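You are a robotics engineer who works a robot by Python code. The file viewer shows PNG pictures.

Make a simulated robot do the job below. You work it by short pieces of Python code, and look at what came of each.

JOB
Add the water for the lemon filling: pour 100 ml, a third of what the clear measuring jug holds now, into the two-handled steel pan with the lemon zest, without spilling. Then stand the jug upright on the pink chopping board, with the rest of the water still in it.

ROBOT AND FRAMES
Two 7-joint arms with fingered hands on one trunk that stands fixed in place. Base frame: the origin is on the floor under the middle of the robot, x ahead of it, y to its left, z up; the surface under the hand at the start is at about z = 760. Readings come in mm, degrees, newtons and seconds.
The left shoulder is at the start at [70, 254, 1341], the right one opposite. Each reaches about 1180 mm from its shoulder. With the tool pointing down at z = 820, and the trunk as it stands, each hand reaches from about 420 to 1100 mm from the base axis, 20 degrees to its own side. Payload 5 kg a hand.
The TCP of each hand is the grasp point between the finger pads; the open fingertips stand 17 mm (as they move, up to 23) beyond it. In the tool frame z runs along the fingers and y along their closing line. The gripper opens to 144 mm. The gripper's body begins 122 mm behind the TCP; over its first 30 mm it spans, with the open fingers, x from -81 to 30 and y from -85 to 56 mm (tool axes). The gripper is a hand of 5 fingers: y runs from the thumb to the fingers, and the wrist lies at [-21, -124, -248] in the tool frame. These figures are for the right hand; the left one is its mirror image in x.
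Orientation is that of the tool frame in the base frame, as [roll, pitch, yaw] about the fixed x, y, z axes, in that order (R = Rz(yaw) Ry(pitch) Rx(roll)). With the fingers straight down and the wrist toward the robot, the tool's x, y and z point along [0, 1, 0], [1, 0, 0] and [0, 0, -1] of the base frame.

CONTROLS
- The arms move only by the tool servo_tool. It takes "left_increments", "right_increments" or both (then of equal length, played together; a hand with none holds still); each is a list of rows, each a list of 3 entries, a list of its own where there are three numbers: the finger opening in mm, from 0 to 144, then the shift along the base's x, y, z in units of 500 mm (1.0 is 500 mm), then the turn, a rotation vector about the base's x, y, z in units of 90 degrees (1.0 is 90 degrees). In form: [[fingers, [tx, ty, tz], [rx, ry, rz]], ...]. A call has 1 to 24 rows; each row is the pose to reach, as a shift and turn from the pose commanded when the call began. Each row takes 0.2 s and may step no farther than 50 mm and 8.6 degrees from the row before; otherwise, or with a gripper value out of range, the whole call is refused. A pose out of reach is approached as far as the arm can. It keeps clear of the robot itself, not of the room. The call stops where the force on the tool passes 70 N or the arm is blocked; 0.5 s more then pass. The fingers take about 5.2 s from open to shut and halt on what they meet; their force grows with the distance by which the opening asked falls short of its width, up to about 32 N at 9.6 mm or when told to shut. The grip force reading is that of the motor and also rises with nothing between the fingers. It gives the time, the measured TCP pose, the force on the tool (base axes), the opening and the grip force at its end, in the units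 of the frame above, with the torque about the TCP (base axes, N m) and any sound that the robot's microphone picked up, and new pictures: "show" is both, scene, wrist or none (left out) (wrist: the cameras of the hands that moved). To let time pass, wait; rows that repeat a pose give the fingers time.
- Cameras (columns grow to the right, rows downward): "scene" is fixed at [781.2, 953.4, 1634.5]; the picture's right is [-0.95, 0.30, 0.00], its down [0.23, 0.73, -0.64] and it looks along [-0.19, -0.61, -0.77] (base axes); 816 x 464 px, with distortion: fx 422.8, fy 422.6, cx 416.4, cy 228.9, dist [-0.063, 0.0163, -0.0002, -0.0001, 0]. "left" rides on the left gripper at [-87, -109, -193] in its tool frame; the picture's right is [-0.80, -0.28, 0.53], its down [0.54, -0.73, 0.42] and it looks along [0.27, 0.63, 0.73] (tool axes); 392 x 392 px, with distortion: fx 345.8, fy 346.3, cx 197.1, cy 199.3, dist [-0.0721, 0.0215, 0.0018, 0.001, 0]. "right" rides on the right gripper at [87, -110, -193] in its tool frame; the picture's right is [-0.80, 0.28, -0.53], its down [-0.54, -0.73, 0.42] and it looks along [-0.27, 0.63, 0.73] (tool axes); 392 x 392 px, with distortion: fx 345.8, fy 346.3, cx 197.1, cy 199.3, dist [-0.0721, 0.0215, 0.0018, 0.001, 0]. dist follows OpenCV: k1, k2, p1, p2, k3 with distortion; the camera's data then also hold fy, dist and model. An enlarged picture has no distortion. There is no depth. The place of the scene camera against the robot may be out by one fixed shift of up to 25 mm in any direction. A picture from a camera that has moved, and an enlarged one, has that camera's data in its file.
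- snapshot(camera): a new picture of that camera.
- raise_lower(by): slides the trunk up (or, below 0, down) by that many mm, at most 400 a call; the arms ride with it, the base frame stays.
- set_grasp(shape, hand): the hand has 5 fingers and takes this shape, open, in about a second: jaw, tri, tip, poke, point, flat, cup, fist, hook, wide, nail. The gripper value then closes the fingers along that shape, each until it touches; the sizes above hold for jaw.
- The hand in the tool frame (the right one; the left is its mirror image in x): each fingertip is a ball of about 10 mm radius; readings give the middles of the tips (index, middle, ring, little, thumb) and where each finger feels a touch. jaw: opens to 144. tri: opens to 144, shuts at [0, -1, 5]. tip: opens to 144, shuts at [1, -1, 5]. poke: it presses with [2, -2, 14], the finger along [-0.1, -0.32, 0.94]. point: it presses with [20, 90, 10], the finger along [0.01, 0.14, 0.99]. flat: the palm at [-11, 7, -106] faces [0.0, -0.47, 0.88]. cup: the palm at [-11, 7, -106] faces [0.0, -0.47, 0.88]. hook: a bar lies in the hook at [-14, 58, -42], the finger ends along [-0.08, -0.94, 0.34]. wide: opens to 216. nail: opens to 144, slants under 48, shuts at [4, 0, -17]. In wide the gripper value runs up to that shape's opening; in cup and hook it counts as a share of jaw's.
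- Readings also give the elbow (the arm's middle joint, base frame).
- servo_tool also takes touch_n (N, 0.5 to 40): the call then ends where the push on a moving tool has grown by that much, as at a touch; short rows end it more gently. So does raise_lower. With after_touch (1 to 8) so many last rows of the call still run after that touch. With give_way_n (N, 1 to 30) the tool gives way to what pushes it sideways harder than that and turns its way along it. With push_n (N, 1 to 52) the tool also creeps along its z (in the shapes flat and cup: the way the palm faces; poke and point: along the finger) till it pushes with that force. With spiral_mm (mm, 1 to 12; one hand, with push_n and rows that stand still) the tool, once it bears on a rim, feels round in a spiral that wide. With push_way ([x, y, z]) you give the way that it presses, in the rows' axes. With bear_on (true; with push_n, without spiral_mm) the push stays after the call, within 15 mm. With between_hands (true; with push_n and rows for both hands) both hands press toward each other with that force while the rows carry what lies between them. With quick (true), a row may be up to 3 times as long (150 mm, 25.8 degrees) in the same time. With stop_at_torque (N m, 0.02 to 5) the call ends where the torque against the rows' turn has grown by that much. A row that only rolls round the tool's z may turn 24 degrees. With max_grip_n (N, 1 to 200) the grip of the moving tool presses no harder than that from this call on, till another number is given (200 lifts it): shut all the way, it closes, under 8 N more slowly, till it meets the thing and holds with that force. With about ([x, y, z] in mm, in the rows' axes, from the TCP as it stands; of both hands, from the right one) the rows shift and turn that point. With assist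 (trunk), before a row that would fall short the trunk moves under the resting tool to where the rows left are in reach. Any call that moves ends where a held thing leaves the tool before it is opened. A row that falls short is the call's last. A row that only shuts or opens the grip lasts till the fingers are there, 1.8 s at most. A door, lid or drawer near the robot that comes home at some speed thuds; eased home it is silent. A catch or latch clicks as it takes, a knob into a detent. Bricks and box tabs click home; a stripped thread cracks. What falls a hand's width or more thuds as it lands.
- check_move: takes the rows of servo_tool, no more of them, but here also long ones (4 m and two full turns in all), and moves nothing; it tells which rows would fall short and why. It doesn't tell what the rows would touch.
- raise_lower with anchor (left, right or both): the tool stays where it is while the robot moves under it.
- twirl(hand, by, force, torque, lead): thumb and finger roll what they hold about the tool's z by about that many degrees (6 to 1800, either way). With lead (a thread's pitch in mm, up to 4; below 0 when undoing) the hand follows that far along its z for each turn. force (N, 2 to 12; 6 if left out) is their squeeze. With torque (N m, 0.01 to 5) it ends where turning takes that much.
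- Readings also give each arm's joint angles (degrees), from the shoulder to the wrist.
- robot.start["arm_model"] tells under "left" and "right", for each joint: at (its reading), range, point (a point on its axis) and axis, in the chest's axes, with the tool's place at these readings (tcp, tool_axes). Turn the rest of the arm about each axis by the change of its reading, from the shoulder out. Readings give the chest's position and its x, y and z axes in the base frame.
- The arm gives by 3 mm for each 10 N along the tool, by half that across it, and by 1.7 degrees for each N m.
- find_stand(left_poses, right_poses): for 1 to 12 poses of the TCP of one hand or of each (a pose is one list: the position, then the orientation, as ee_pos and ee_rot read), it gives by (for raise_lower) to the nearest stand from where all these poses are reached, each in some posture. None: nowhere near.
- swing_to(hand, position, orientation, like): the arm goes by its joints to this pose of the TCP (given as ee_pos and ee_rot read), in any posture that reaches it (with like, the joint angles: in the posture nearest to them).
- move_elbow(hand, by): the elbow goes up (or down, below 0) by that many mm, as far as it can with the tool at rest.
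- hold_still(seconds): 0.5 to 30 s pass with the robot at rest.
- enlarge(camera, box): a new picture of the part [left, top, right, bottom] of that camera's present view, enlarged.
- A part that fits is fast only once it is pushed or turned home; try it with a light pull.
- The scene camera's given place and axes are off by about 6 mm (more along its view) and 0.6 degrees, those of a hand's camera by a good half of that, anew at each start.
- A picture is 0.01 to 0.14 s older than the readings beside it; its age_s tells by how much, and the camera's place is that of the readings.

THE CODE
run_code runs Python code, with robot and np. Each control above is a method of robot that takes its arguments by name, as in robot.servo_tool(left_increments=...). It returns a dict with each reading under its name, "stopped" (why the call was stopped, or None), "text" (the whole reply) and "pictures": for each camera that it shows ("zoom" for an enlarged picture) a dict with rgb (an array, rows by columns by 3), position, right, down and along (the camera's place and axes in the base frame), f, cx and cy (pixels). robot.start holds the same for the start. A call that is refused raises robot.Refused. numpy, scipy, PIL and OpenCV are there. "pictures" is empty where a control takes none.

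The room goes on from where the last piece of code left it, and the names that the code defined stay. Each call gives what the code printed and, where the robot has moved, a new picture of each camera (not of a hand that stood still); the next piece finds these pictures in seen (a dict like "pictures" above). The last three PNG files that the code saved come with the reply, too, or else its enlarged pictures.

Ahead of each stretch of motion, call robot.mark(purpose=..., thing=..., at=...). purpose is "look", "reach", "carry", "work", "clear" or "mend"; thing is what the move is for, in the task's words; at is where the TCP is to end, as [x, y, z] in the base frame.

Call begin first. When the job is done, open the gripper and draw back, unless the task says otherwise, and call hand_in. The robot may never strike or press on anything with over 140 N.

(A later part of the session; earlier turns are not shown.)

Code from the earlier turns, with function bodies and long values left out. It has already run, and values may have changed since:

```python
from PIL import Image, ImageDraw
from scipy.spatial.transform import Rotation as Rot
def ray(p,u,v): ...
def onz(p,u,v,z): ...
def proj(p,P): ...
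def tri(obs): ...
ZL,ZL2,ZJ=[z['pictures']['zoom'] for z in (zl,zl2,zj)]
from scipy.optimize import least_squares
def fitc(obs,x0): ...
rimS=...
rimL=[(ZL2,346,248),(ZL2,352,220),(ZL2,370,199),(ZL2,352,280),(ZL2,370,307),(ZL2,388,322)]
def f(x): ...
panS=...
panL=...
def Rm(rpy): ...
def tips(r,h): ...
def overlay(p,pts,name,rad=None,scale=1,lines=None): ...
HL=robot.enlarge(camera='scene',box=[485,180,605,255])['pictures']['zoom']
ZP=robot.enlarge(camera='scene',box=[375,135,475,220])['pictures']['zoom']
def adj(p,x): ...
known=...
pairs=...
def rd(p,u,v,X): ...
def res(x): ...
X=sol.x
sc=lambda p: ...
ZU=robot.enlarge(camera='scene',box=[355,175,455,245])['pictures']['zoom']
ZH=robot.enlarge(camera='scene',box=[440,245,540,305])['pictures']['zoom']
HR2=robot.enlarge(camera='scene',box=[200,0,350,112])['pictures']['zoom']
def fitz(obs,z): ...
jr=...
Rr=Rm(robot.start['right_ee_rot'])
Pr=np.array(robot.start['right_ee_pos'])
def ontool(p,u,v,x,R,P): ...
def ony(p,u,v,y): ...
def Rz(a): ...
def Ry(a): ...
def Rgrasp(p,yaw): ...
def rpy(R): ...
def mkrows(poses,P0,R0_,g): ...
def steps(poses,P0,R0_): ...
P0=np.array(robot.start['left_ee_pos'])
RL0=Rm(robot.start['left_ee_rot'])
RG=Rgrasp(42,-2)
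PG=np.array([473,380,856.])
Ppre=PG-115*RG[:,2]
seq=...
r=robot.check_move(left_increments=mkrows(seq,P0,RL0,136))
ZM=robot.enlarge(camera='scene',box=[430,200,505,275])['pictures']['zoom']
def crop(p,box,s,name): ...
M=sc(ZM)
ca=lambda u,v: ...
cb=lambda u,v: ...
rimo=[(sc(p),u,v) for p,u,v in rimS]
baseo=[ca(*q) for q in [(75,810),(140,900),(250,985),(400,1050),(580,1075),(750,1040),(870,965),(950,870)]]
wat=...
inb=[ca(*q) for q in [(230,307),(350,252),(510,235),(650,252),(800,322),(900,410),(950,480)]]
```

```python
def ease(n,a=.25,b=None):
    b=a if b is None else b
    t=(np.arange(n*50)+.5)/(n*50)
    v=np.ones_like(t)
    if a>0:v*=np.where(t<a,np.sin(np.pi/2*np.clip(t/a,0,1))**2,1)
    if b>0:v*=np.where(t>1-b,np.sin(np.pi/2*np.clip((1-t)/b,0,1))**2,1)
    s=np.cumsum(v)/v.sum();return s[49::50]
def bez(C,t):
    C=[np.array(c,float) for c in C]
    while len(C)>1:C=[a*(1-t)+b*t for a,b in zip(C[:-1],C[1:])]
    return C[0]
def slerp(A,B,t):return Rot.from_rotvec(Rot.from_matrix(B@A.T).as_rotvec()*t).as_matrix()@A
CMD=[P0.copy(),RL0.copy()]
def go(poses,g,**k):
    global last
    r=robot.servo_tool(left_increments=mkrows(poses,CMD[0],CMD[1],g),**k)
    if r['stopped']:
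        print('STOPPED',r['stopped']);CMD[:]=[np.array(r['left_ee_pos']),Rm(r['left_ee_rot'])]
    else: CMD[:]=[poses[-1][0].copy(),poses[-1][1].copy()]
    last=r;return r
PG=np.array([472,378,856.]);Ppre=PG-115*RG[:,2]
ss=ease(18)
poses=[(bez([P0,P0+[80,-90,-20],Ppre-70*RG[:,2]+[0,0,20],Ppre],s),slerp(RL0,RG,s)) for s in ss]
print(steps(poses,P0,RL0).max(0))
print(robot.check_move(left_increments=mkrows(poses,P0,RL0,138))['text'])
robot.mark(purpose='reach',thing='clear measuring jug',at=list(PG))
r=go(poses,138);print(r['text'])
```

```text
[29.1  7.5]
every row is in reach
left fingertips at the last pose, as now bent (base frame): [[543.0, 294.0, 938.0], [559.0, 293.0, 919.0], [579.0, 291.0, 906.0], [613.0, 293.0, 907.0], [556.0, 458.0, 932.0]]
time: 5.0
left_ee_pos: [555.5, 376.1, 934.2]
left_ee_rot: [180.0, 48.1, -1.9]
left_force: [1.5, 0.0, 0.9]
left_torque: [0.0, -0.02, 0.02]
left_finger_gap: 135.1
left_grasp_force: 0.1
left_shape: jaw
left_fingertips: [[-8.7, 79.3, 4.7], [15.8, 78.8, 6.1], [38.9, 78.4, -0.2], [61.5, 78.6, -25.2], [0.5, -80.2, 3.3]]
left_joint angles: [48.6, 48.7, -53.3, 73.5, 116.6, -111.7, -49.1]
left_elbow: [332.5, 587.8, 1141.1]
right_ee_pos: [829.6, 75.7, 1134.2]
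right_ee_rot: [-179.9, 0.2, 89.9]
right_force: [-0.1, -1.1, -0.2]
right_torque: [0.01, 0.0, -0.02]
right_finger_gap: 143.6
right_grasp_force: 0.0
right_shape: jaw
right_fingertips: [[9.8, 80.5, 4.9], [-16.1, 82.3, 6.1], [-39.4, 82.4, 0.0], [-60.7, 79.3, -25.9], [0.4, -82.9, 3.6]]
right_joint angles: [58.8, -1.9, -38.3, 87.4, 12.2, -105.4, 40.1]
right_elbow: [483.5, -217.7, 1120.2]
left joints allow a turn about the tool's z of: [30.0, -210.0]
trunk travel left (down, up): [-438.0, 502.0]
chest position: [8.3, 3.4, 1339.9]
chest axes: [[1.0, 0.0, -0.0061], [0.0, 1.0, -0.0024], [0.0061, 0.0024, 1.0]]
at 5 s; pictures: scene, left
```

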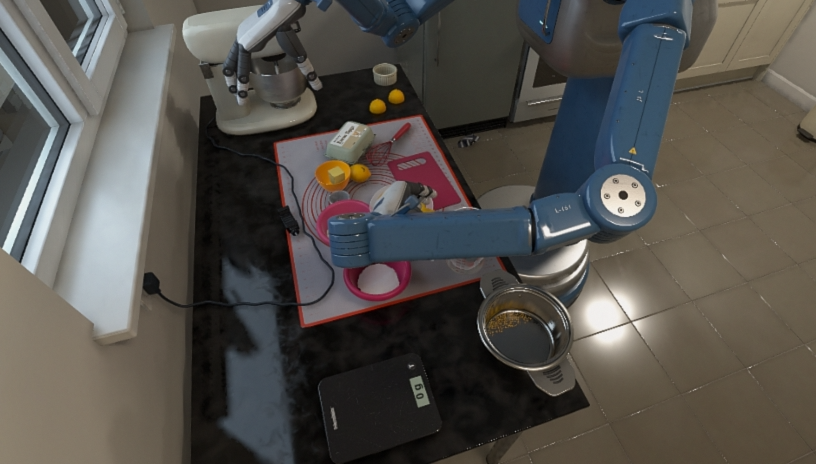

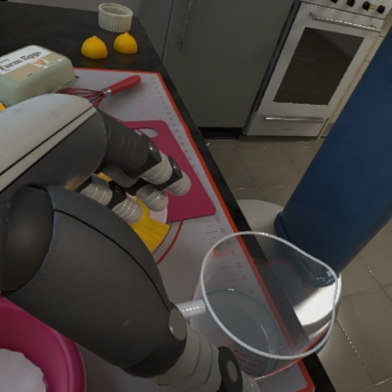

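```python
rpre=last
L1=seen['left']
A1=robot.enlarge(camera='left',box=[190,218,350,378])['pictures']['zoom']
A2=robot.enlarge(camera='left',box=[110,110,250,260])['pictures']['zoom']
A3=robot.enlarge(camera='left',box=[275,240,350,320])['pictures']['zoom']
def circ(c,r,n=72):
    a=np.linspace(0,2*np.pi,n+1);return np.array(c)+np.stack([r*np.cos(a),r*np.sin(a),0*a],1)
crop(A1,(0,0,392,392),3,'a.png');crop(A2,(0,0,392,392),2,'b.png');crop(A3,(0,0,392,392),2,'c.png')
print(proj(A1,circ([479.2,376.6,893.75],57.4,8))*3)
```

```text
[[ 165.5  579.6]
 [ 453.7  912.8]
 [ 860.2  981.8]
 [1069.   745.7]
 [ 988.7  414.2]
 [ 725.1  172.1]
 [ 411.5  106.2]
 [ 176.8  251.5]
 [ 165.5  579.6]]
at 5 s; pictures: a.png, b.png, c.png
```

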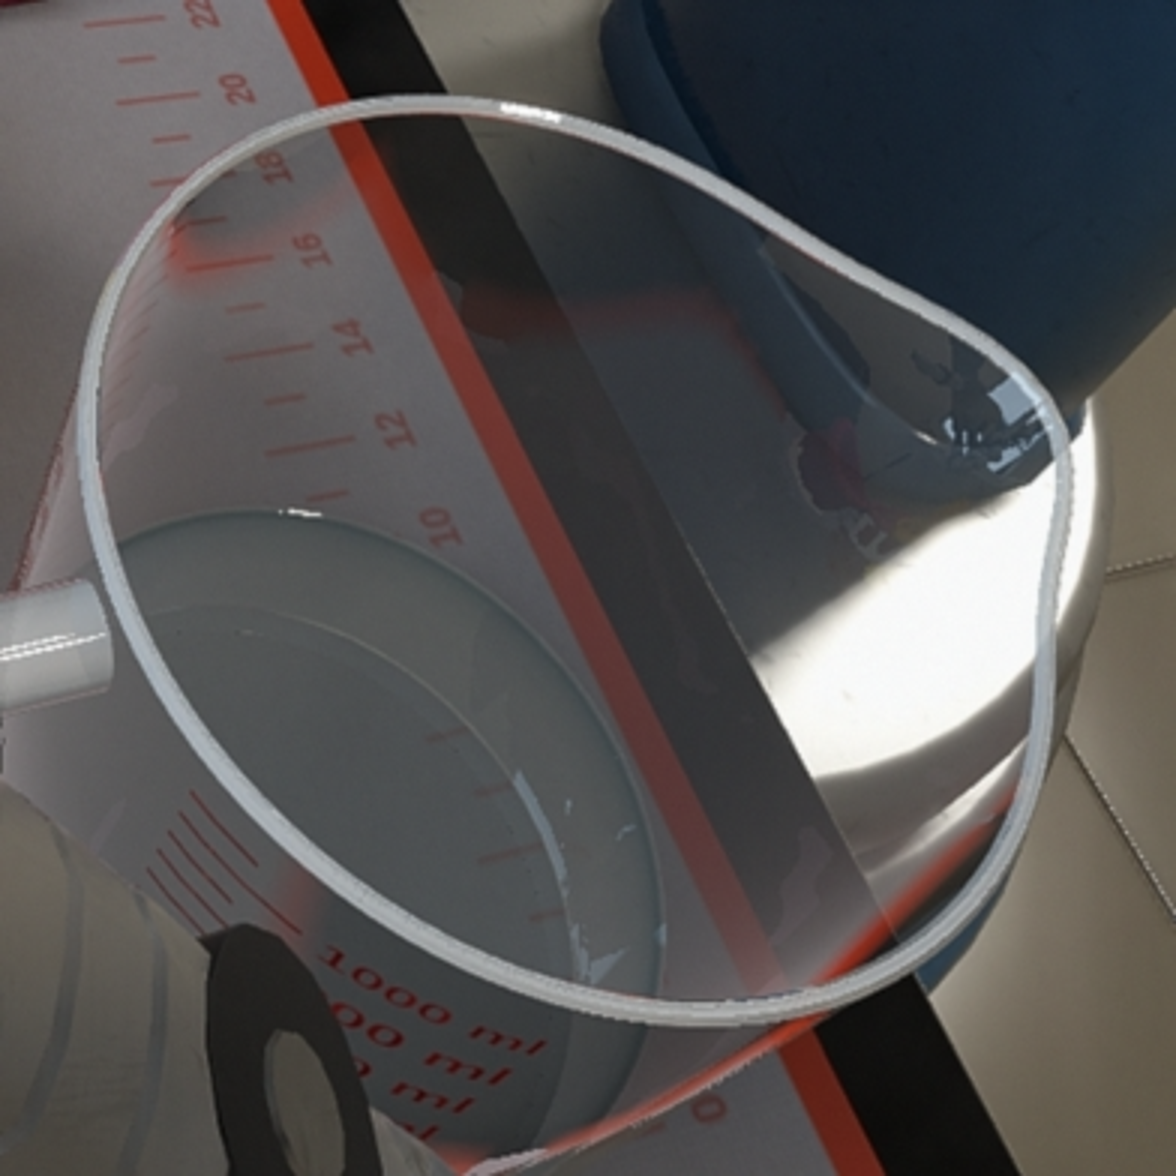

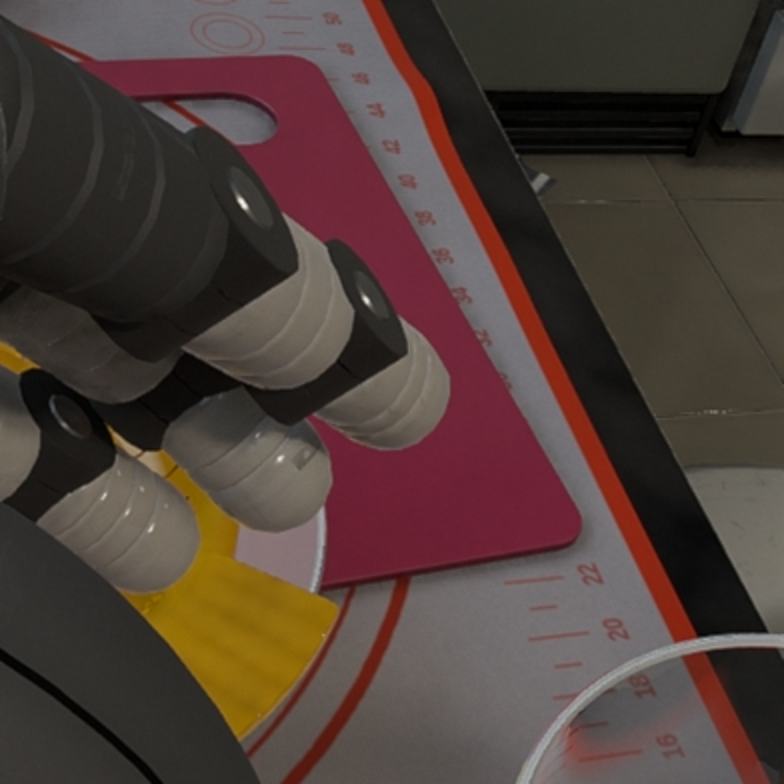

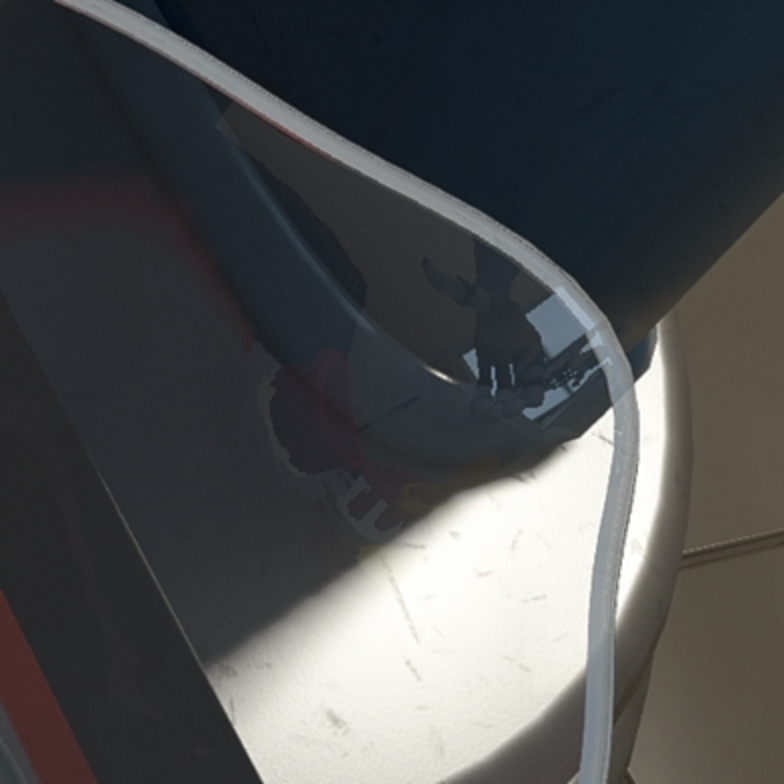

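```python
def adjc(p,x):
    B=np.stack([p['right'],p['down'],p['along']],1)
    return adj(p,np.r_[B@x[:3],B@x[3:6]])
a1=lambda u,v:(A1,(u+.5)/3-.5,(v+.5)/3-.5)
a2=lambda u,v:(A2,(u+.5)/2-.5,(v+.5)/2-.5)
rimA=[a1(*q) for q in [(420,103),(540,113),(640,150),(300,125),(200,182),(125,275),(90,400),(102,540),(160,685),(260,815),(400,925),(560,992),(720,1012),(860,985),(960,915),(1020,815)]]
watA=[a1(*q) for q in [(125,540),(200,515),(300,512),(420,545),(520,610),(600,700),(650,810),(665,920),(650,1040)]]
spA=[a1(*q) for q in [(700,182),(760,217),(820,254),(880,288),(940,320),(990,352),(1030,390),(1055,425),(1064,470),(1058,530),(1048,600),(1045,680),(1038,750)]]
pairs2=pairs+[((ZU,602,232),a2(338,604),'l',None),((ZP,608,378),a2(590,574),'l',1),((ZP,623,405),a2(618,629),'l',1),((ZP,493,161),a2(408,181),'l',1),((ZP,460,95),a2(365,79),'l',1),((ZH,436,157),a1(708,1110),'l',1)]
def res2(x):
    s,l,r=x[:6],x[6:12],x[12:18];o=[]
    o+=list(s[:3]/15)+list(s[3:]/.5)+list(l[:3]/2.5)+list(l[3:]/.3)+list(r[:3]/2.5)+list(r[3:]/.3)
    for p,u,v,Xk in known:o+=list(rd(adj(p,s),u,v,Xk)/1.5)
    for a,b,h,z in pairs2:
        ob=[(adj(a[0],s),*a[1:]),(adjc(b[0],l if h=='l' else r),*b[1:])]
        Xk,e=tri(ob);o+=list(rd(*ob[0],Xk)/.6)
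        if z:o.append((Xk[2]-x[26])/3)
    o.append((x[26]-762)/4)
    for obsS,obsL,c in((rimS,rimL+rimA,x[18:22]),(panS,panL,x[22:26]),([(ZM,u,v) for _,u,v in wat],watA,np.r_[x[18:20],x[28:30]])):
        for p,u,v in obsS:o.append((np.hypot(*(onz(adj(p,s),u,v,c[2])[:2]-c[:2]))-c[3])/1.)
        for p,u,v in obsL:o.append((np.hypot(*(onz(adjc(p,l),u,v,c[2])[:2]-c[:2]))-c[3])/1.)
    for _,u,v in baseo:o.append((np.hypot(*(onz(adj(ZM,s),u,v,x[26]+2)[:2]-x[18:20]))-x[27])/1.)
    tp=tips(rpre,'left')
    for q,Xk in ((a2(389,391),tp[0]),(a2(276,474),tp[1]),(a2(145,538),tp[2])):o+=list(rd(adjc(q[0],l),q[1],q[2],Xk)/1.)
    return np.array(o)
x0=np.r_[X,803,50];x0[6:18]=0
sol=least_squares(res2,x0);X2=sol.x
print(X2[:6],X2[6:12],X2[12:18]);print('jug',X2[18:22],'pan',X2[22:26],X2[26:]);print(np.abs(sol.fun).max(),sol.fun.std())
SA=X2[:6];LA=X2[6:12];lc=lambda p:adjc(p,LA)
J=X2[18:21]
for q in spA:
    d=onz(lc(q[0]),q[1],q[2],J[2])-J;print(round(np.degrees(np.arctan2(-d[1],-d[0])),1),round(np.hypot(*d[:2]),1),end=' | ')
print()
for q in [(300,150),(400,195),(500,240),(600,278),(700,320),(740,550),(700,650),(660,750),(600,840)]:
    _,u,v=cb(*q);d=onz(sc(ZM),u,v,J[2])-J;print(round(np.degrees(np.arctan2(-d[1],-d[0])),1),round(np.hypot(*d[:2]),1),end=' | ')
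print()
L_=lambda q:(lc(q[0]),q[1],q[2])
print('tab',tri([(sc(ZU),602,232),L_(a2(338,604))]))
print('board',tri([(sc(ZP),600,356),L_(a2(577,536))]),tri([(sc(ZP),428,92),L_(a2(313,61))]))
print('handle root',tri([(sc(ZJ),293,203),L_(a1(95,635))]))
```

```text
[  6.2 -11.1   5.7   0.1   0.1   0.3] [ 5.3  3.5  3.6  0.2 -0.  -0.1] [ 1.5  0.4  0.4 -0.1  0.2 -0. ]
jug [480.8 378.8 894.9  57.1] pan [450.3 625.1 846.9  99.4] [761.4  48.5 804.6  49.9]
2.1018432741805078 0.49343318462094304
44.1 55.9 | 35.2 56.1 | 26.6 57.4 | 18.8 60.2 | 12.2 64.3 | 6.8 67.6 | 1.6 69.4 | -2.6 69.7 | -7.7 67.4 | -14.9 62.7 | -24.2 58.5 | -35.0 56.9 | -44.5 56.6 | 
46.6 57.7 | 35.7 57.4 | 25.2 59.2 | 16.3 63.4 | 8.3 68.6 | -16.7 62.2 | -28.9 58.1 | -41.9 57.0 | -54.8 56.7 | 
tab (array([523.3, 259.6, 836.7]), [np.float64(0.01835244174930955), np.float64(0.018352441749331153)])
board (array([415.4, 183.9, 761.1]), [np.float64(0.8413071138027984), np.float64(0.8413071138028148)]) (array([436.8, -42.3, 767.2]), [np.float64(0.030208413663656522), np.float64(0.030208413663433784)])
handle root (array([539.8, 380.9, 887.8]), [np.float64(0.5831776809042484), np.float64(0.5831776809041244)])
at 5 s; pictures: none, as the robot has not moved
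```

```python
PG=np.array([473.5,378.8,855.5])
Pa=CMD[0].copy()
poses=[(bez([Pa,Pa+(PG-Pa)*.4+[0,1.5,0],PG],s),RG) for s in ease(9,.3,.5)]
r=go(poses,138);print(r['text'])
```

```text
time: 7.2
left_ee_pos: [470.4, 378.1, 858.1]
left_ee_rot: [179.5, 48.0, -2.3]
left_force: [-0.1, 2.7, 4.6]
left_torque: [-0.19, -0.08, -0.05]
left_finger_gap: 135.1
left_grasp_force: 0.1
left_shape: jaw
left_fingertips: [[-8.7, 79.3, 4.7], [15.8, 78.8, 6.1], [38.9, 78.4, -0.2], [59.0, 77.4, -25.3], [0.5, -80.2, 3.3]]
left_touch: [-, -, -, [66.3, 86.1, -19.2], [-7.8, -55.3, -44.5]]
left_joint angles: [40.4, 55.4, -57.9, 82.4, 117.3, -101.7, -54.1]
left_elbow: [271.2, 622.9, 1133.5]
right_ee_pos: [829.5, 75.6, 1134.2]
right_ee_rot: [-179.9, 0.2, 89.8]
right_force: [0.8, -0.1, -0.2]
right_torque: [-0.01, -0.02, 0.01]
right_finger_gap: 143.6
right_grasp_force: 0.1
right_shape: jaw
right_fingertips: [[9.8, 80.5, 4.9], [-16.1, 82.3, 6.1], [-39.4, 82.4, 0.0], [-60.7, 79.3, -25.9], [0.4, -82.9, 3.6]]
right_joint angles: [58.8, -1.9, -38.3, 87.4, 12.2, -105.3, 40.0]
right_elbow: [483.5, -217.7, 1120.2]
left joints allow a turn about the tool's z of: [80.0, -240.0]
trunk travel left (down, up): [-438.0, 502.0]
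chest position: [6.7, 3.1, 1340.8]
chest axes: [[1.0, 0.0001, -0.0055], [-0.0001, 1.0, -0.0026], [0.0055, 0.0026, 1.0]]
at 7 s; pictures: scene, left
```

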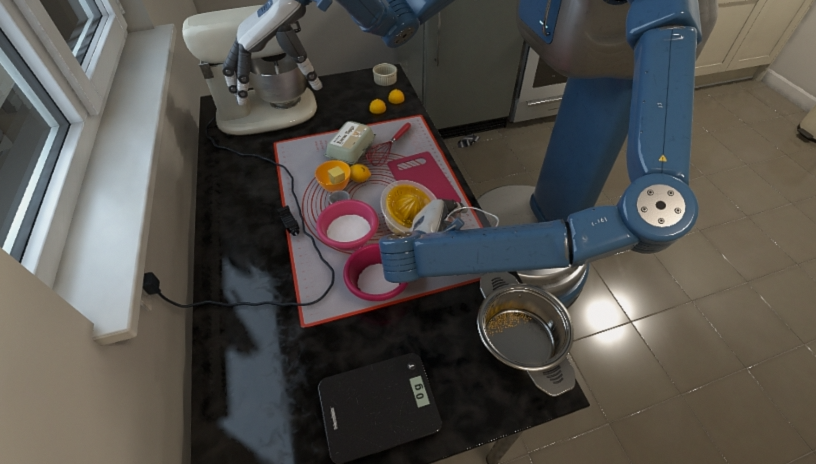

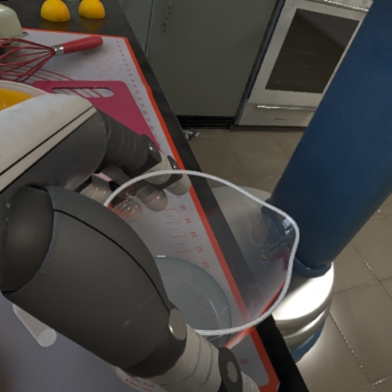

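```python
rg=last
Pm=np.array(rg['left_ee_pos']);Rmm=Rm(rg['left_ee_rot'])
print([Pm+Rmm@np.array(t) for t in ([66.3,86.1,-19.2],[-7.8,-55.3,-44.5])]);print(tips(rg,'left'))
B1=robot.enlarge(camera='scene',box=[355,175,455,245])['pictures']['zoom']
B2=robot.enlarge(camera='scene',box=[300,100,520,300])['pictures']['zoom']
Lg=seen['left']
Image.fromarray(B1['rgb']).save('a.png');Image.fromarray(B2['rgb']).save('b.png')
overlay(lc(Lg),tips(rg,'left'),'c.png',10,3,[circ(J,57.1),circ([J[0],J[1],804.6],49.9)])
```

```text
[array([526.1, 289.9, 822.2]), array([500.1, 432.6, 893.3])]
[[458.4 299.2 861.9]
 [473.8 299.1 842.7]
 [493.9 298.7 829.8]
 [526.  298.6 831.6]
 [471.  458.3 855.1]]
at 10 s; pictures: a.png, b.png, c.png
```

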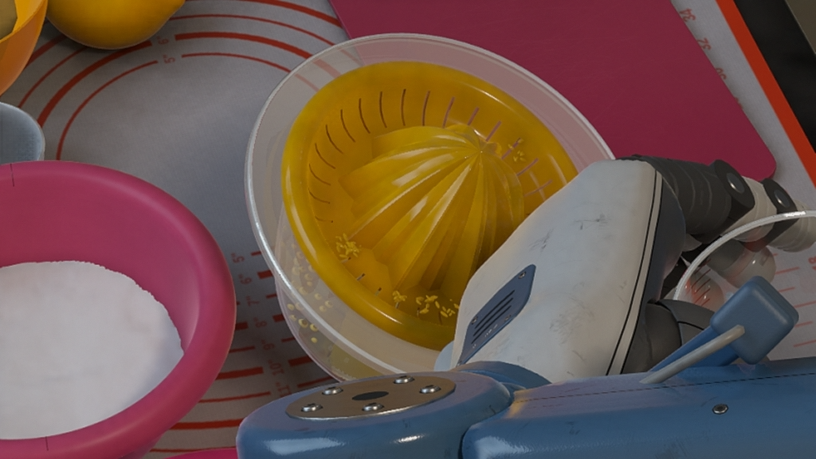

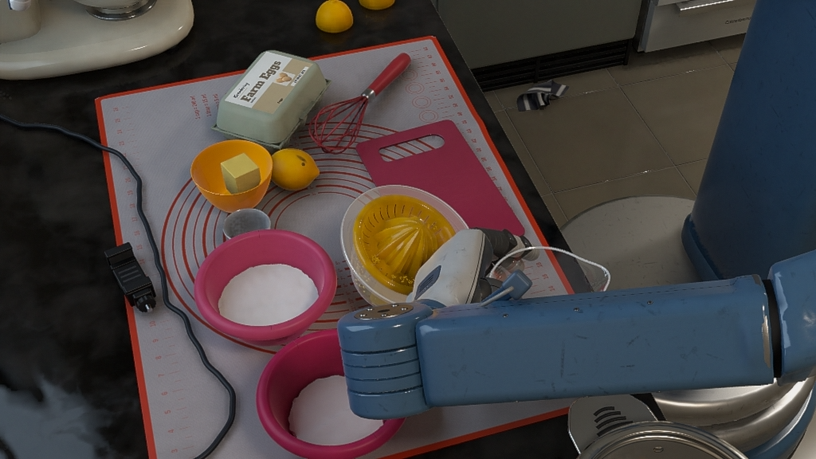

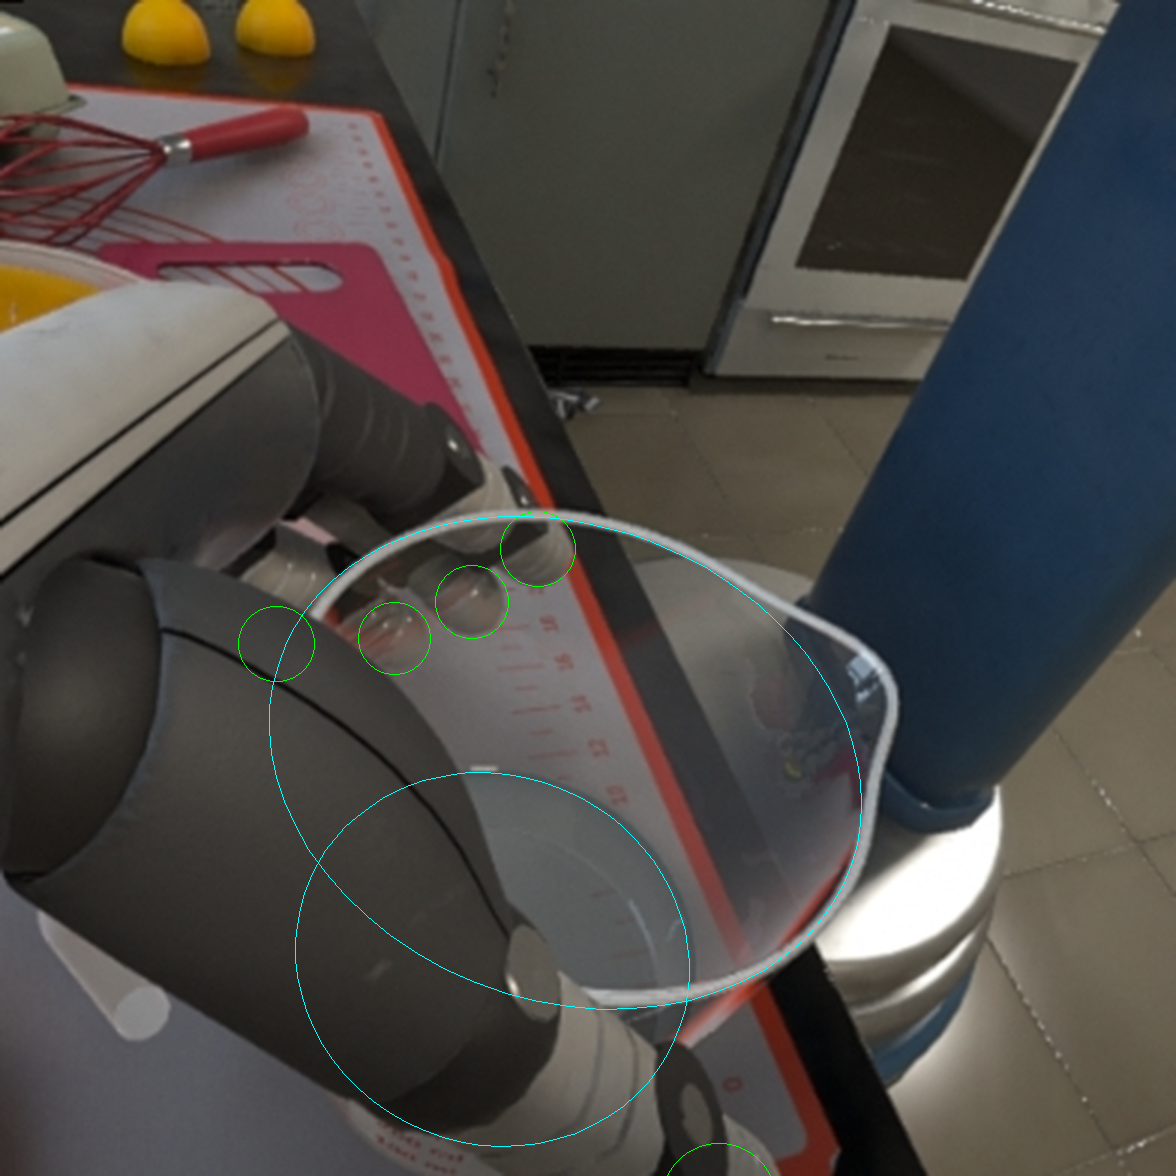

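```python
for n,u,v,xs in [('mid pip',226,295,(-2,-5)),('mid dip',246,365,(-3,-6)),('ix pip',288,324,(22,25)),('ix dip',285,384,(20,22)),('th ip',558,319,(13,16)),('th mcp',515,246,(16,20))]:
    print(n,[ontool(sc(HR2),u,v,x,Rr,Pr) for x in xs])
for n,u,v,xs in [('lit pip',471,272,(74,78,81)),('lit dip',382,346,(71,74)),('ring pip',320,246,(51,55)),('ring dip',256,352,(49,52)),('mid pip',222,190,(27,30)),('lit mcp',610,88,(64,68))]:
    print(n,[ontool(sc(HL),u,v,x,RL0,P0) for x in xs])
print('tab',[onz(sc(ZU),u,v,837) for u,v in [(602,232),(592,262),(572,292),(548,314),(518,330)]])
print('juicer',fitz([(sc(ZU),u,v) for _,u,v in jr],829),fitz([(sc(ZU),u,v) for u,v in [(280,357),(310,385),(350,401),(390,405),(440,396),(480,372),(505,340)]],762))
print('pan handle',[onz(sc(ZH),u,v,839) for u,v in [(368,402),(332,325),(335,250),(357,224),(470,185),(500,188),(585,238),(630,293)]])
# palm outline
for u,v in [(315,218),(350,215),(372,198),(385,175),(410,152)]:print([ontool(sc(HR2),u,v,x,Rr,Pr) for x in (20,10,0)])
```

```text
mid pip [array([ -2. ,  89.3, -58.4]), array([ -5. ,  89.7, -56.8])]
mid dip [array([ -3. ,  92.5, -17.8]), array([ -6. ,  93. , -16.1])]
ix pip [array([ 22. ,  61.5, -50.7]), array([ 25. ,  61.2, -52.3])]
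ix dip [array([ 20. ,  73.5, -16.7]), array([ 22. ,  73.2, -17.9])]
th ip [array([ 13. , -74.1, -25. ]), array([ 16. , -74. , -26.7])]
th mcp [array([ 16. , -60. , -70.9]), array([ 20. , -59.9, -72.9])]
lit pip [array([ 74. ,  51.9, -69.4]), array([ 78. ,  55.8, -75.3]), array([ 81. ,  58.8, -79.7])]
lit dip [array([ 71. ,  66.3, -44.5]), array([ 74. ,  69.1, -49.1])]
ring pip [array([ 51. ,  75.9, -61.2]), array([ 55. ,  79.2, -66.8])]
ring dip [array([ 49. ,  83.1, -22.1]), array([ 52. ,  85.5, -26.6])]
mid pip [array([ 27. ,  88.9, -59.5]), array([ 30. ,  91.1, -63.4])]
lit mcp [array([  64. ,   24.1, -110.3]), array([  68. ,   28.2, -115.4])]
tab [array([523.4, 259.9, 837. ]), array([532.2, 273.6, 837. ]), array([544.6, 286. , 837. ]), array([556.9, 293.8, 837. ]), array([570.3, 298. , 837. ])]
juicer (array([598.6, 210.9,  83.6]), np.float64(0.7)) (array([598.3, 211.1,  51.3]), np.float64(0.11))
pan handle [array([502.6, 537.4, 839. ]), array([502.5, 510.5, 839. ]), array([491.5, 486.8, 839. ]), array([481.6, 480.2, 839. ]), array([443.5, 477.3, 839. ]), array([435.3, 481. , 839. ]), array([418.7, 504.9, 839. ]), array([414.5, 526.4, 839. ])]
[array([  20. ,   32.6, -102.1]), array([ 10. ,  33.5, -97.3]), array([  0. ,  34.4, -92.5])]
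[array([  20. ,   15.9, -101.2]), array([ 10. ,  16.6, -96.3]), array([  0. ,  17.3, -91.5])]
[array([  20. ,    3.3, -108. ]), array([  10. ,    3.9, -103.3]), array([  0. ,   4.4, -98.5])]
[array([  20. ,   -5.8, -118.3]), array([  10. ,   -5.3, -113.7]), array([   0. ,   -4.9, -109.1])]
[array([  20. ,  -20.3, -127.7]), array([  10. ,  -20. , -123.2]), array([   0. ,  -19.7, -118.7])]
at 10 s; pictures: none, as the robot has not moved
```

```python
U=sc(ZU)
yr=[(U,217,205),(U,235,150),(U,290,100),(U,385,78),(U,470,97),(U,530,150),(U,545,200)]
for z in (829,835,840,845,850):print(z,fitz(yr,z))
for z in (860,870,880,890):print(onz(U,380,122,z))
def fit3(obs,r,x0):
    def f(x):
        n=Rot.from_rotvec([x[3],x[4],0]).apply([0,0,1]);o_=[]
        for p,u,v in obs:
            o,d=ray(p,u,v);Q=o+d*((x[:3]-o)@n)/(d@n);o_.append(np.linalg.norm(Q-x[:3])-r)
        return o_
    s=least_squares(f,x0);return s.x[:3],np.degrees(s.x[3:]),np.std(s.fun)
Bq=sc(B1)
print(fit3([(Bq,u,v) for u,v in [(245,180),(258,118),(300,65),(350,39),(400,33),(470,44),(540,79),(590,127),(612,157),(255,238),(285,296),(335,346),(385,370)]],83.6,[580,225,835,-.2,-.2]))
print(fit3([(U,u,v) for _,u,v in jr],83.6,[598,211,829,0,0]))
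print('outer corner',tri([(U,545,214),L_(a2(236,560))]))
```

```text
829 (array([598.7, 207.3,  65.3]), np.float64(0.45))
835 (array([600.1, 212.7,  64.8]), np.float64(0.45))
840 (array([601.2, 217.2,  64.4]), np.float64(0.44))
845 (array([602.4, 221.8,  64. ]), np.float64(0.44))
850 (array([603.6, 226.3,  63.6]), np.float64(0.44))
[595.6 198.1 860. ]
[598.1 207.6 870. ]
[600.6 217.2 880. ]
[603.  226.7 890. ]
(array([572.4, 206. , 811.6]), array([-16.3, -14.6]), np.float64(0.5078528630663506))
(array([597. , 204.9, 822.2]), array([-1.1, -0.2]), np.float64(0.3777302096682366))
outer corner (array([544.5, 251.2, 844.6]), [np.float64(0.43695736049040634), np.float64(0.43695736049035855)])
at 10 s; pictures: none, as the robot has not moved
```

```python
FING={'ix':([(-10,43,-107),(-10,61,-51),(-9.5,73.5,-17),(-9,81.5,5)],[14,12.5,11.5,10]),
'mid':([(16,46,-106),(16,89,-58),(16,93,-16),(16,82,6)],[14,12.5,11.5,10]),
'ring':([(41,38,-110),(40,77,-62),(39.5,84,-23),(39,83,0)],[14,12.5,11.5,10]),
'lit':([(65,25,-112),(63,53,-71),(62,69,-47),(61,80.5,-26)],[13,11.5,10.5,10]),
'th':([(0,-40,-132),(0,-50,-102),(0,-60,-71),(0,-74,-25),(0,-83,3)],[18,22,15,12.5,11])}
def fpts(n,gap):
    Jt,rr=FING[n];Jt=np.array(Jt,float);d=(144-gap)/2*(1 if n=='th' else -1)
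    Jt[:,1]+=d*(Jt[:,2]-Jt[0,2])/(Jt[-1,2]-Jt[0,2])
    t=np.linspace(0,len(Jt)-1,(len(Jt)-1)*12+1);i=np.arange(len(Jt))
    return np.stack([np.interp(t,i,Jt[:,k]) for k in range(3)],1),np.interp(t,i,rr)
def seg(Q,a,b):
    a=np.array(a,float);b=np.array(b,float);t=np.clip((Q-a)@(b-a)/((b-a)@(b-a)),0,1);return a+t[:,None]*(b-a)
JC=np.array([480.5,378.])
def jugd(Q):
    d=Q[:,:2]-JC;r=np.hypot(*d.T);q=np.stack([r,Q[:,2]],1);c=seg(q,(48.5,763),(57.1,894))
    C=np.c_[JC+d/r[:,None]*c[:,:1],c[:,1]];return np.linalg.norm(q-c,axis=1)-1.2,C
tabp=np.array([[598+r*np.cos(a),211+r*np.sin(a),z] for r in (70,80,90,96,102) for a in np.radians(np.linspace(101,148,24)) for z in (833,842,851)]+[[598+84*np.cos(a),211+84*np.sin(a),829] for a in np.linspace(0,6.28,150)])
ph=np.array([(503,537),(503,510),(491,485),(481,478),(443,475),(435,479),(418,504)])
panp=np.array([[*(ph[i]*(1-t)+ph[i+1]*t),z] for i in range(6) for t in np.linspace(0,1,10) for z in (836,843)])
hand=np.array([[538,0,887],[563,0,886],[574,0,879],[577,0,856],[569,0,804]],float);hand[:,1]=JC[1]
hp=np.array([hand[i]*(1-t)+hand[i+1]*t for i in range(4) for t in np.linspace(0,1,8)])
from scipy.spatial.distance import cdist
def evalg(P,R,gap=135,verbose=True):
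    A=[fpts(n,gap) for n in FING];Q=np.vstack([a for a,_ in A])@R.T+P;rr=np.hstack([b for _,b in A])
    out={k:round((cdist(Q,v).min(1)-rr).min()-e,1) for k,v,e in(('tab',tabp,0),('pan',panp,0),('hdl',hp,6.5))}
    out['jugF']=round((jugd(Q)[0]-rr)[:-49].min(),1);out['jugT']=round((jugd(Q)[0]-rr)[-49:].min(),1)
    H=(hp-P)@R;pz=np.interp(H[:,1],[-45,-20,-5,4,17,34],[-136,-123,-113,-104,-96,-96])
    out['palm']=round(((H[:,2]-pz)*.85-6.5).min(),1)
    con={}
    for n in FING:
        for g in np.arange(144,60,-.5):
            q,r_=fpts(n,g);q=q@R.T+P;d,C=jugd(q);i=np.argmin(d-r_)
            if (d-r_)[i]<=0:
                c=C[i];con[n]=(float(g),round(np.degrees(np.arctan2(c[0]-JC[0],abs(c[1]-JC[1])))),round(c[2]));break
    return {k:float(v) for k,v in out.items()},con
print(evalg(Pm,Rmm))
def Rg3(p,yaw,roll):
    R=Rgrasp(p,yaw);return R@Rz(roll)
for p in (42,35,30):
  for roll in (0,10,18):
    for yaw in (-4,4):
      R=Rg3(p,yaw,roll);P=np.array([479,380,851.])
      print(p,roll,yaw,*evalg(P,R))
```

```text
({'tab': -0.1, 'pan': 13.1, 'hdl': 17.5, 'jugF': -7.3, 'jugT': -3.0, 'palm': 10.8}, {'ix': (144.0, 13, 894), 'mid': (109.0, -5, 843), 'ring': (101.0, 13, 830), 'lit': (62.0, 50, 831), 'th': (144.0, 28, 894)})
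42 0 -4 {'tab': -5.9, 'pan': 9.5, 'hdl': 23.3, 'jugF': -6.6, 'jugT': 3.0, 'palm': 13.4} {'ix': (144.0, 23, 893), 'mid': (112.0, 0, 836), 'ring': (99.0, 19, 823), 'th': (124.5, 28, 879)}
42 0 4 {'tab': -4.2, 'pan': 9.0, 'hdl': 12.9, 'jugF': -6.7, 'jugT': 3.3, 'palm': 3.8} {'ix': (144.0, 31, 893), 'mid': (112.5, 8, 836), 'ring': (99.0, 27, 823), 'th': (123.5, 20, 879)}
42 10 -4 {'tab': -7.1, 'pan': 12.9, 'hdl': 23.5, 'jugF': -11.2, 'jugT': 6.2, 'palm': 17.6} {'ix': (144.0, 11, 894), 'mid': (110.0, -7, 844), 'ring': (93.0, 12, 831), 'th': (116.5, 27, 863)}
42 10 4 {'tab': -4.6, 'pan': 9.6, 'hdl': 19.4, 'jugF': -11.3, 'jugT': 6.5, 'palm': 8.7} {'ix': (144.0, 19, 894), 'mid': (110.5, 1, 844), 'ring': (93.5, 20, 831), 'th': (116.0, 19, 863)}
42 18 -4 {'tab': -6.4, 'pan': 19.3, 'hdl': 19.6, 'jugF': -13.0, 'jugT': 7.5, 'palm': 20.8} {'ix': (144.0, -1, 894), 'mid': (109.5, -12, 851), 'ring': (90.0, 6, 837), 'th': (114.5, 29, 853)}
42 18 4 {'tab': -6.4, 'pan': 13.1, 'hdl': 24.0, 'jugF': -13.0, 'jugT': 7.8, 'palm': 13.8} {'ix': (144.0, 8, 894), 'mid': (110.0, -4, 851), 'ring': (90.0, 15, 837), 'th': (114.0, 19, 851)}
35 0 -4 {'tab': -10.4, 'pan': 9.5, 'hdl': 22.4, 'jugF': -4.2, 'jugT': 4.7, 'palm': 9.5} {'ix': (144.0, 24, 888), 'mid': (112.5, -2, 835), 'ring': (101.5, 15, 820), 'th': (120.5, 25, 871)}
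35 0 4 {'tab': -6.8, 'pan': 9.1, 'hdl': 12.8, 'jugF': -4.3, 'jugT': 5.0, 'palm': -0.1} {'ix': (144.0, 32, 888), 'mid': (112.5, 7, 835), 'ring': (101.5, 23, 820), 'th': (119.5, 17, 871)}
35 10 -4 {'tab': -6.9, 'pan': 12.1, 'hdl': 19.1, 'jugF': -9.7, 'jugT': 7.2, 'palm': 12.7} {'ix': (144.0, 18, 894), 'mid': (110.0, -8, 845), 'ring': (94.5, 9, 829), 'th': (115.0, 26, 857)}
35 10 4 {'tab': -3.8, 'pan': 9.4, 'hdl': 19.1, 'jugF': -9.8, 'jugT': 7.5, 'palm': 3.2} {'ix': (144.0, 26, 894), 'mid': (110.0, 1, 845), 'ring': (94.5, 17, 829), 'th': (114.5, 18, 857)}
35 18 -4 {'tab': -9.3, 'pan': 18.1, 'hdl': 16.3, 'jugF': -12.8, 'jugT': 7.9, 'palm': 15.0} {'ix': (144.0, 5, 894), 'mid': (109.5, -12, 852), 'ring': (90.5, 5, 836), 'th': (114.5, 25, 846)}
35 18 4 {'tab': -5.9, 'pan': 13.0, 'hdl': 23.1, 'jugF': -12.8, 'jugT': 8.2, 'palm': 7.0} {'ix': (144.0, 13, 894), 'mid': (110.5, -4, 852), 'ring': (90.5, 13, 836), 'th': (113.5, 18, 846)}
30 0 -4 {'tab': -10.5, 'pan': 9.6, 'hdl': 19.6, 'jugF': -2.9, 'jugT': 5.6, 'palm': 7.5} {'ix': (144.0, 24, 883), 'mid': (112.5, -3, 835), 'ring': (103.0, 12, 818), 'th': (118.5, 24, 866)}
30 0 4 {'tab': -6.0, 'pan': 9.1, 'hdl': 13.7, 'jugF': -3.0, 'jugT': 5.9, 'palm': -2.1} {'ix': (144.0, 30, 882), 'mid': (112.5, 5, 835), 'ring': (103.0, 21, 818), 'th': (118.0, 16, 866)}
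30 10 -4 {'tab': -6.5, 'pan': 11.6, 'hdl': 17.2, 'jugF': -8.1, 'jugT': 7.6, 'palm': 9.8} {'ix': (144.0, 21, 892), 'mid': (109.5, -8, 845), 'ring': (95.0, 7, 827), 'th': (114.5, 24, 854)}
30 10 4 {'tab': -6.5, 'pan': 9.4, 'hdl': 19.3, 'jugF': -8.2, 'jugT': 7.9, 'palm': 0.1} {'ix': (144.0, 29, 892), 'mid': (110.0, 0, 845), 'ring': (95.5, 16, 827), 'th': (113.5, 15, 853)}
30 18 -4 {'tab': -9.0, 'pan': 17.3, 'hdl': 14.6, 'jugF': -12.6, 'jugT': 7.9, 'palm': 11.5} {'ix': (144.0, 11, 894), 'mid': (110.0, -12, 853), 'ring': (90.5, 3, 835), 'th': (114.5, 23, 842)}
30 18 4 {'tab': -6.1, 'pan': 13.2, 'hdl': 22.3, 'jugF': -12.7, 'jugT': 8.2, 'palm': 2.8} {'ix': (144.0, 19, 894), 'mid': (110.5, -4, 853), 'ring': (91.0, 12, 835), 'th': (114.0, 15, 843)}
at 10 s; pictures: none, as the robot has not moved
```

```python
Pa=CMD[0].copy();Pb=Pa+[13,0.5,44]
robot.mark(purpose='mend',thing='lemon juicer tilted by the little finger',at=list(Pb))
poses=[(Pa+(Pb-Pa)*s,RG) for s in ease(16,.15,.2)]
r=go(poses,138);print(r['text'])
B1=robot.enlarge(camera='scene',box=[355,175,455,245])['pictures']['zoom']
B3=robot.enlarge(camera='left',box=[0,90,260,350])['pictures']['zoom']
```

```text
time: 13.6
left_ee_pos: [485.4, 378.0, 901.7]
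left_ee_rot: [179.8, 48.0, -1.9]
left_force: [-0.1, 0.1, -0.1]
left_torque: [-0.03, 0.05, -0.04]
left_finger_gap: 133.4
left_grasp_force: 0.1
left_shape: jaw
left_fingertips: [[-8.7, 79.3, 4.7], [15.8, 78.8, 6.1], [38.9, 78.4, -0.2], [60.7, 77.1, -24.9], [0.3, -79.5, 2.9]]
left_joint angles: [43.5, 56.5, -57.6, 84.2, 119.7, -103.6, -50.6]
left_elbow: [278.6, 628.2, 1149.7]
right_ee_pos: [829.7, 75.7, 1134.1]
right_ee_rot: [-179.9, 0.2, 89.8]
right_force: [-0.7, -0.6, -0.3]
right_torque: [-0.01, -0.04, -0.02]
right_finger_gap: 143.6
right_grasp_force: 0.0
right_shape: jaw
right_fingertips: [[9.8, 80.5, 4.9], [-16.1, 82.3, 6.1], [-39.4, 82.4, 0.0], [-60.7, 79.3, -25.9], [0.4, -82.9, 3.6]]
right_joint angles: [58.8, -1.9, -38.3, 87.4, 12.2, -105.4, 40.0]
right_elbow: [482.3, -216.1, 1124.2]
left joints allow a turn about the tool's z of: [70.0, -230.0]
trunk travel left (down, up): [-438.0, 502.0]
chest position: [7.2, 3.0, 1340.3]
chest axes: [[1.0, 0.0, -0.0059], [0.0, 1.0, -0.0025], [0.0059, 0.0025, 1.0]]
at 14 s; pictures: scene, left, 030_zoom.png, 031_zoom.png
```

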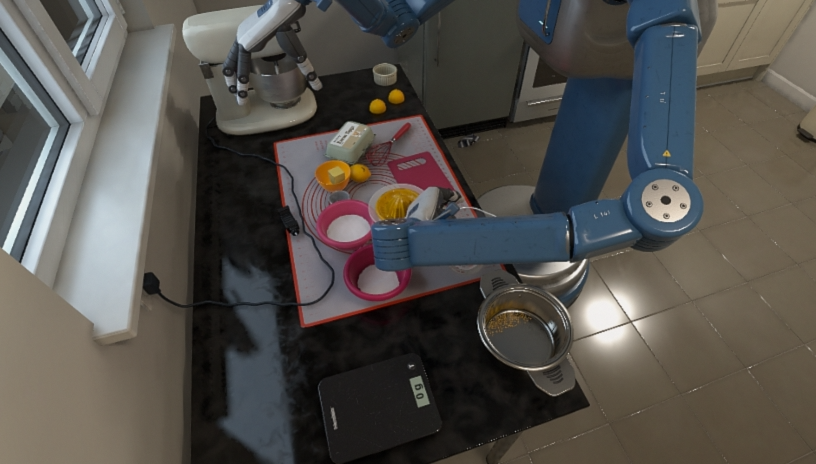

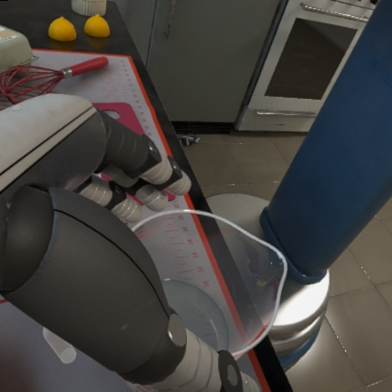

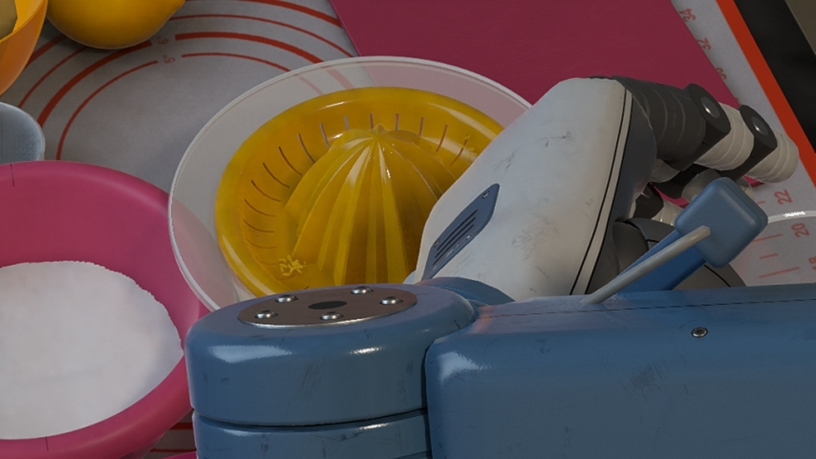

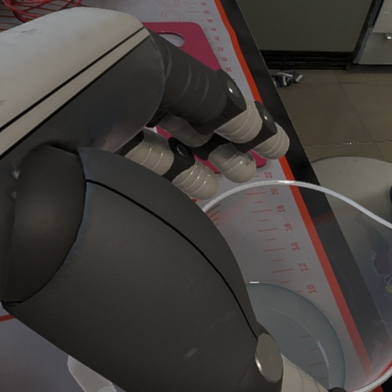

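```python
rb=last;Lb=seen['left']
FING['ix']=([(-10,43,-107),(-10,62,-51),(-9.5,74,-17),(-9,81.5,5)],[13,11.5,10.5,10])
BUL={'ix':[0,.7,.45,0],'mid':[0,.15,.1,0],'ring':[0,.25,.15,0],'lit':[0,.4,.25,0],'th':[0,.22,.47,.28,0]}
def fpts(n,gap):
    Jt,rr=FING[n];Jt=np.array(Jt,float);d=(144-gap)/2*(1 if n=='th' else -1)
    Jt[:,1]+=d*((Jt[:,2]-Jt[0,2])/(Jt[-1,2]-Jt[0,2])-np.array(BUL[n]))
    t=np.linspace(0,len(Jt)-1,(len(Jt)-1)*12+1);i=np.arange(len(Jt))
    return np.stack([np.interp(t,i,Jt[:,k]) for k in range(3)],1),np.interp(t,i,rr)
tabp=np.array([[599+r*np.cos(a),216+r*np.sin(a),z] for r in (70,80,90,95,99) for a in np.radians(np.linspace(103,155,26)) for z in (834,840,846)]+[[600+84*np.cos(a),213+84*np.sin(a),829] for a in np.linspace(0,6.28,150)])
B4=robot.enlarge(camera='left',box=[120,195,300,375])['pictures']['zoom']
overlay(lc(B4),None,'a.png',None,3,[circ([480.5,378,894],57.1),circ([480.5,378,804.6],49.9)])
print(evalg(Pm,Rmm,138))
for p in (30,36,42,50):
  for Px,Pz in ((470,868),(470,856),(476,850),(472,845)):
      R=Rg3(p,2,0);P=np.array([Px,379,Pz])
      print(p,Px,Pz,*evalg(P,R,124))
```

```text
({'tab': -2.4, 'pan': 11.9, 'hdl': 17.5, 'jugF': -2.8, 'jugT': -1.1, 'palm': 10.8}, {'ix': (144.0, 13, 894), 'mid': (109.0, -5, 843), 'ring': (101.0, 13, 830), 'lit': (62.0, 50, 831), 'th': (144.0, 28, 894)})
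30 470 868 {'tab': 4.0, 'pan': 23.2, 'hdl': 11.1, 'jugF': -2.0, 'jugT': 0.3, 'palm': 0.4} {'ix': (144.0, 18, 894), 'mid': (112.5, -5, 852), 'ring': (108.0, 10, 835), 'lit': (81.0, 44, 829), 'th': (122.0, 15, 887)}
30 470 856 {'tab': -4.0, 'pan': 16.3, 'hdl': 10.5, 'jugF': -1.3, 'jugT': 1.1, 'palm': -4.7} {'ix': (144.0, 27, 891), 'mid': (111.0, -5, 840), 'ring': (106.5, 10, 823), 'lit': (79.0, 44, 817), 'th': (117.5, 13, 873)}
30 476 850 {'tab': -9.6, 'pan': 14.9, 'hdl': 15.3, 'jugF': 1.0, 'jugT': 3.2, 'palm': -2.7} {'ix': (113.5, -1, 862), 'mid': (110.5, 1, 834), 'ring': (103.0, 16, 817), 'lit': (65.0, 53, 811), 'th': (111.5, 6, 859)}
30 472 845 {'tab': -7.5, 'pan': 14.0, 'hdl': 13.1, 'jugF': 0.0, 'jugT': 2.4, 'palm': -7.9} {'ix': (144.0, 29, 880), 'mid': (110.0, -3, 829), 'ring': (104.0, 12, 812), 'lit': (73.0, 48, 806), 'th': (112.5, 12, 860)}
36 470 868 {'tab': 4.9, 'pan': 23.0, 'hdl': 12.0, 'jugF': -2.3, 'jugT': -0.6, 'palm': 4.6} {'ix': (144.0, 14, 894), 'mid': (113.0, -3, 852), 'ring': (107.0, 13, 837), 'lit': (74.5, 48, 835), 'th': (128.0, 19, 894)}
36 470 856 {'tab': 0.2, 'pan': 16.2, 'hdl': 11.0, 'jugF': -2.5, 'jugT': 0.2, 'palm': -1.4} {'ix': (144.0, 24, 894), 'mid': (111.5, -3, 840), 'ring': (105.5, 13, 825), 'lit': (72.5, 49, 823), 'th': (122.5, 16, 881)}
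36 476 850 {'tab': -5.8, 'pan': 14.8, 'hdl': 14.3, 'jugF': -0.1, 'jugT': 2.4, 'palm': -0.1} {'ix': (144.0, 29, 889), 'mid': (111.0, 2, 834), 'ring': (101.5, 19, 819), 'th': (112.5, 8, 863)}
36 472 845 {'tab': -6.8, 'pan': 14.0, 'hdl': 11.5, 'jugF': -1.2, 'jugT': 1.5, 'palm': -5.5} {'ix': (144.0, 29, 886), 'mid': (110.0, -2, 829), 'ring': (103.0, 15, 814), 'lit': (65.5, 52, 812), 'th': (115.5, 13, 865)}
42 470 868 {'tab': 4.9, 'pan': 22.8, 'hdl': 13.2, 'jugF': -2.3, 'jugT': -1.5, 'palm': 9.7} {'ix': (144.0, 9, 894), 'mid': (113.5, -2, 853), 'ring': (106.0, 16, 840), 'lit': (68.5, 52, 841), 'th': (133.0, 14, 894)}
42 470 856 {'tab': 3.7, 'pan': 16.1, 'hdl': 11.0, 'jugF': -3.8, 'jugT': -1.1, 'palm': 2.9} {'ix': (144.0, 19, 894), 'mid': (112.0, -2, 841), 'ring': (104.5, 16, 828), 'lit': (66.0, 53, 829), 'th': (137.5, 23, 894)}
42 476 850 {'tab': -2.5, 'pan': 14.8, 'hdl': 14.4, 'jugF': -1.7, 'jugT': 1.3, 'palm': 3.3} {'ix': (144.0, 29, 894), 'mid': (111.0, 4, 835), 'ring': (99.5, 22, 822), 'th': (116.0, 17, 875)}
42 472 845 {'tab': -2.9, 'pan': 14.0, 'hdl': 11.4, 'jugF': -3.8, 'jugT': 0.3, 'palm': -2.1} {'ix': (144.0, 29, 893), 'mid': (110.5, 0, 830), 'ring': (101.5, 18, 817), 'th': (122.0, 18, 876)}
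50 470 868 {'tab': 5.1, 'pan': 22.6, 'hdl': 19.1, 'jugF': -2.0, 'jugT': -2.0, 'palm': 17.6} {'ix': (144.0, 4, 894), 'mid': (113.5, 0, 854), 'ring': (104.5, 19, 844), 'lit': (62.0, 56, 849), 'th': (134.5, 9, 894)}
50 470 856 {'tab': 3.9, 'pan': 16.0, 'hdl': 13.1, 'jugF': -4.6, 'jugT': -3.1, 'palm': 9.8} {'ix': (144.0, 12, 894), 'mid': (112.0, 0, 842), 'ring': (103.0, 20, 832), 'th': (144.0, 17, 894)}
50 476 850 {'tab': 1.1, 'pan': 14.7, 'hdl': 13.9, 'jugF': -3.6, 'jugT': -0.9, 'palm': 9.3} {'ix': (144.0, 21, 894), 'mid': (110.5, 6, 836), 'ring': (97.0, 26, 826), 'th': (137.0, 24, 894)}
50 472 845 {'tab': 1.5, 'pan': 14.0, 'hdl': 10.3, 'jugF': -5.9, 'jugT': -2.2, 'palm': 3.8} {'ix': (144.0, 20, 894), 'mid': (110.5, 2, 831), 'ring': (100.0, 22, 821), 'th': (144.0, 25, 894)}
at 14 s; pictures: a.png
```

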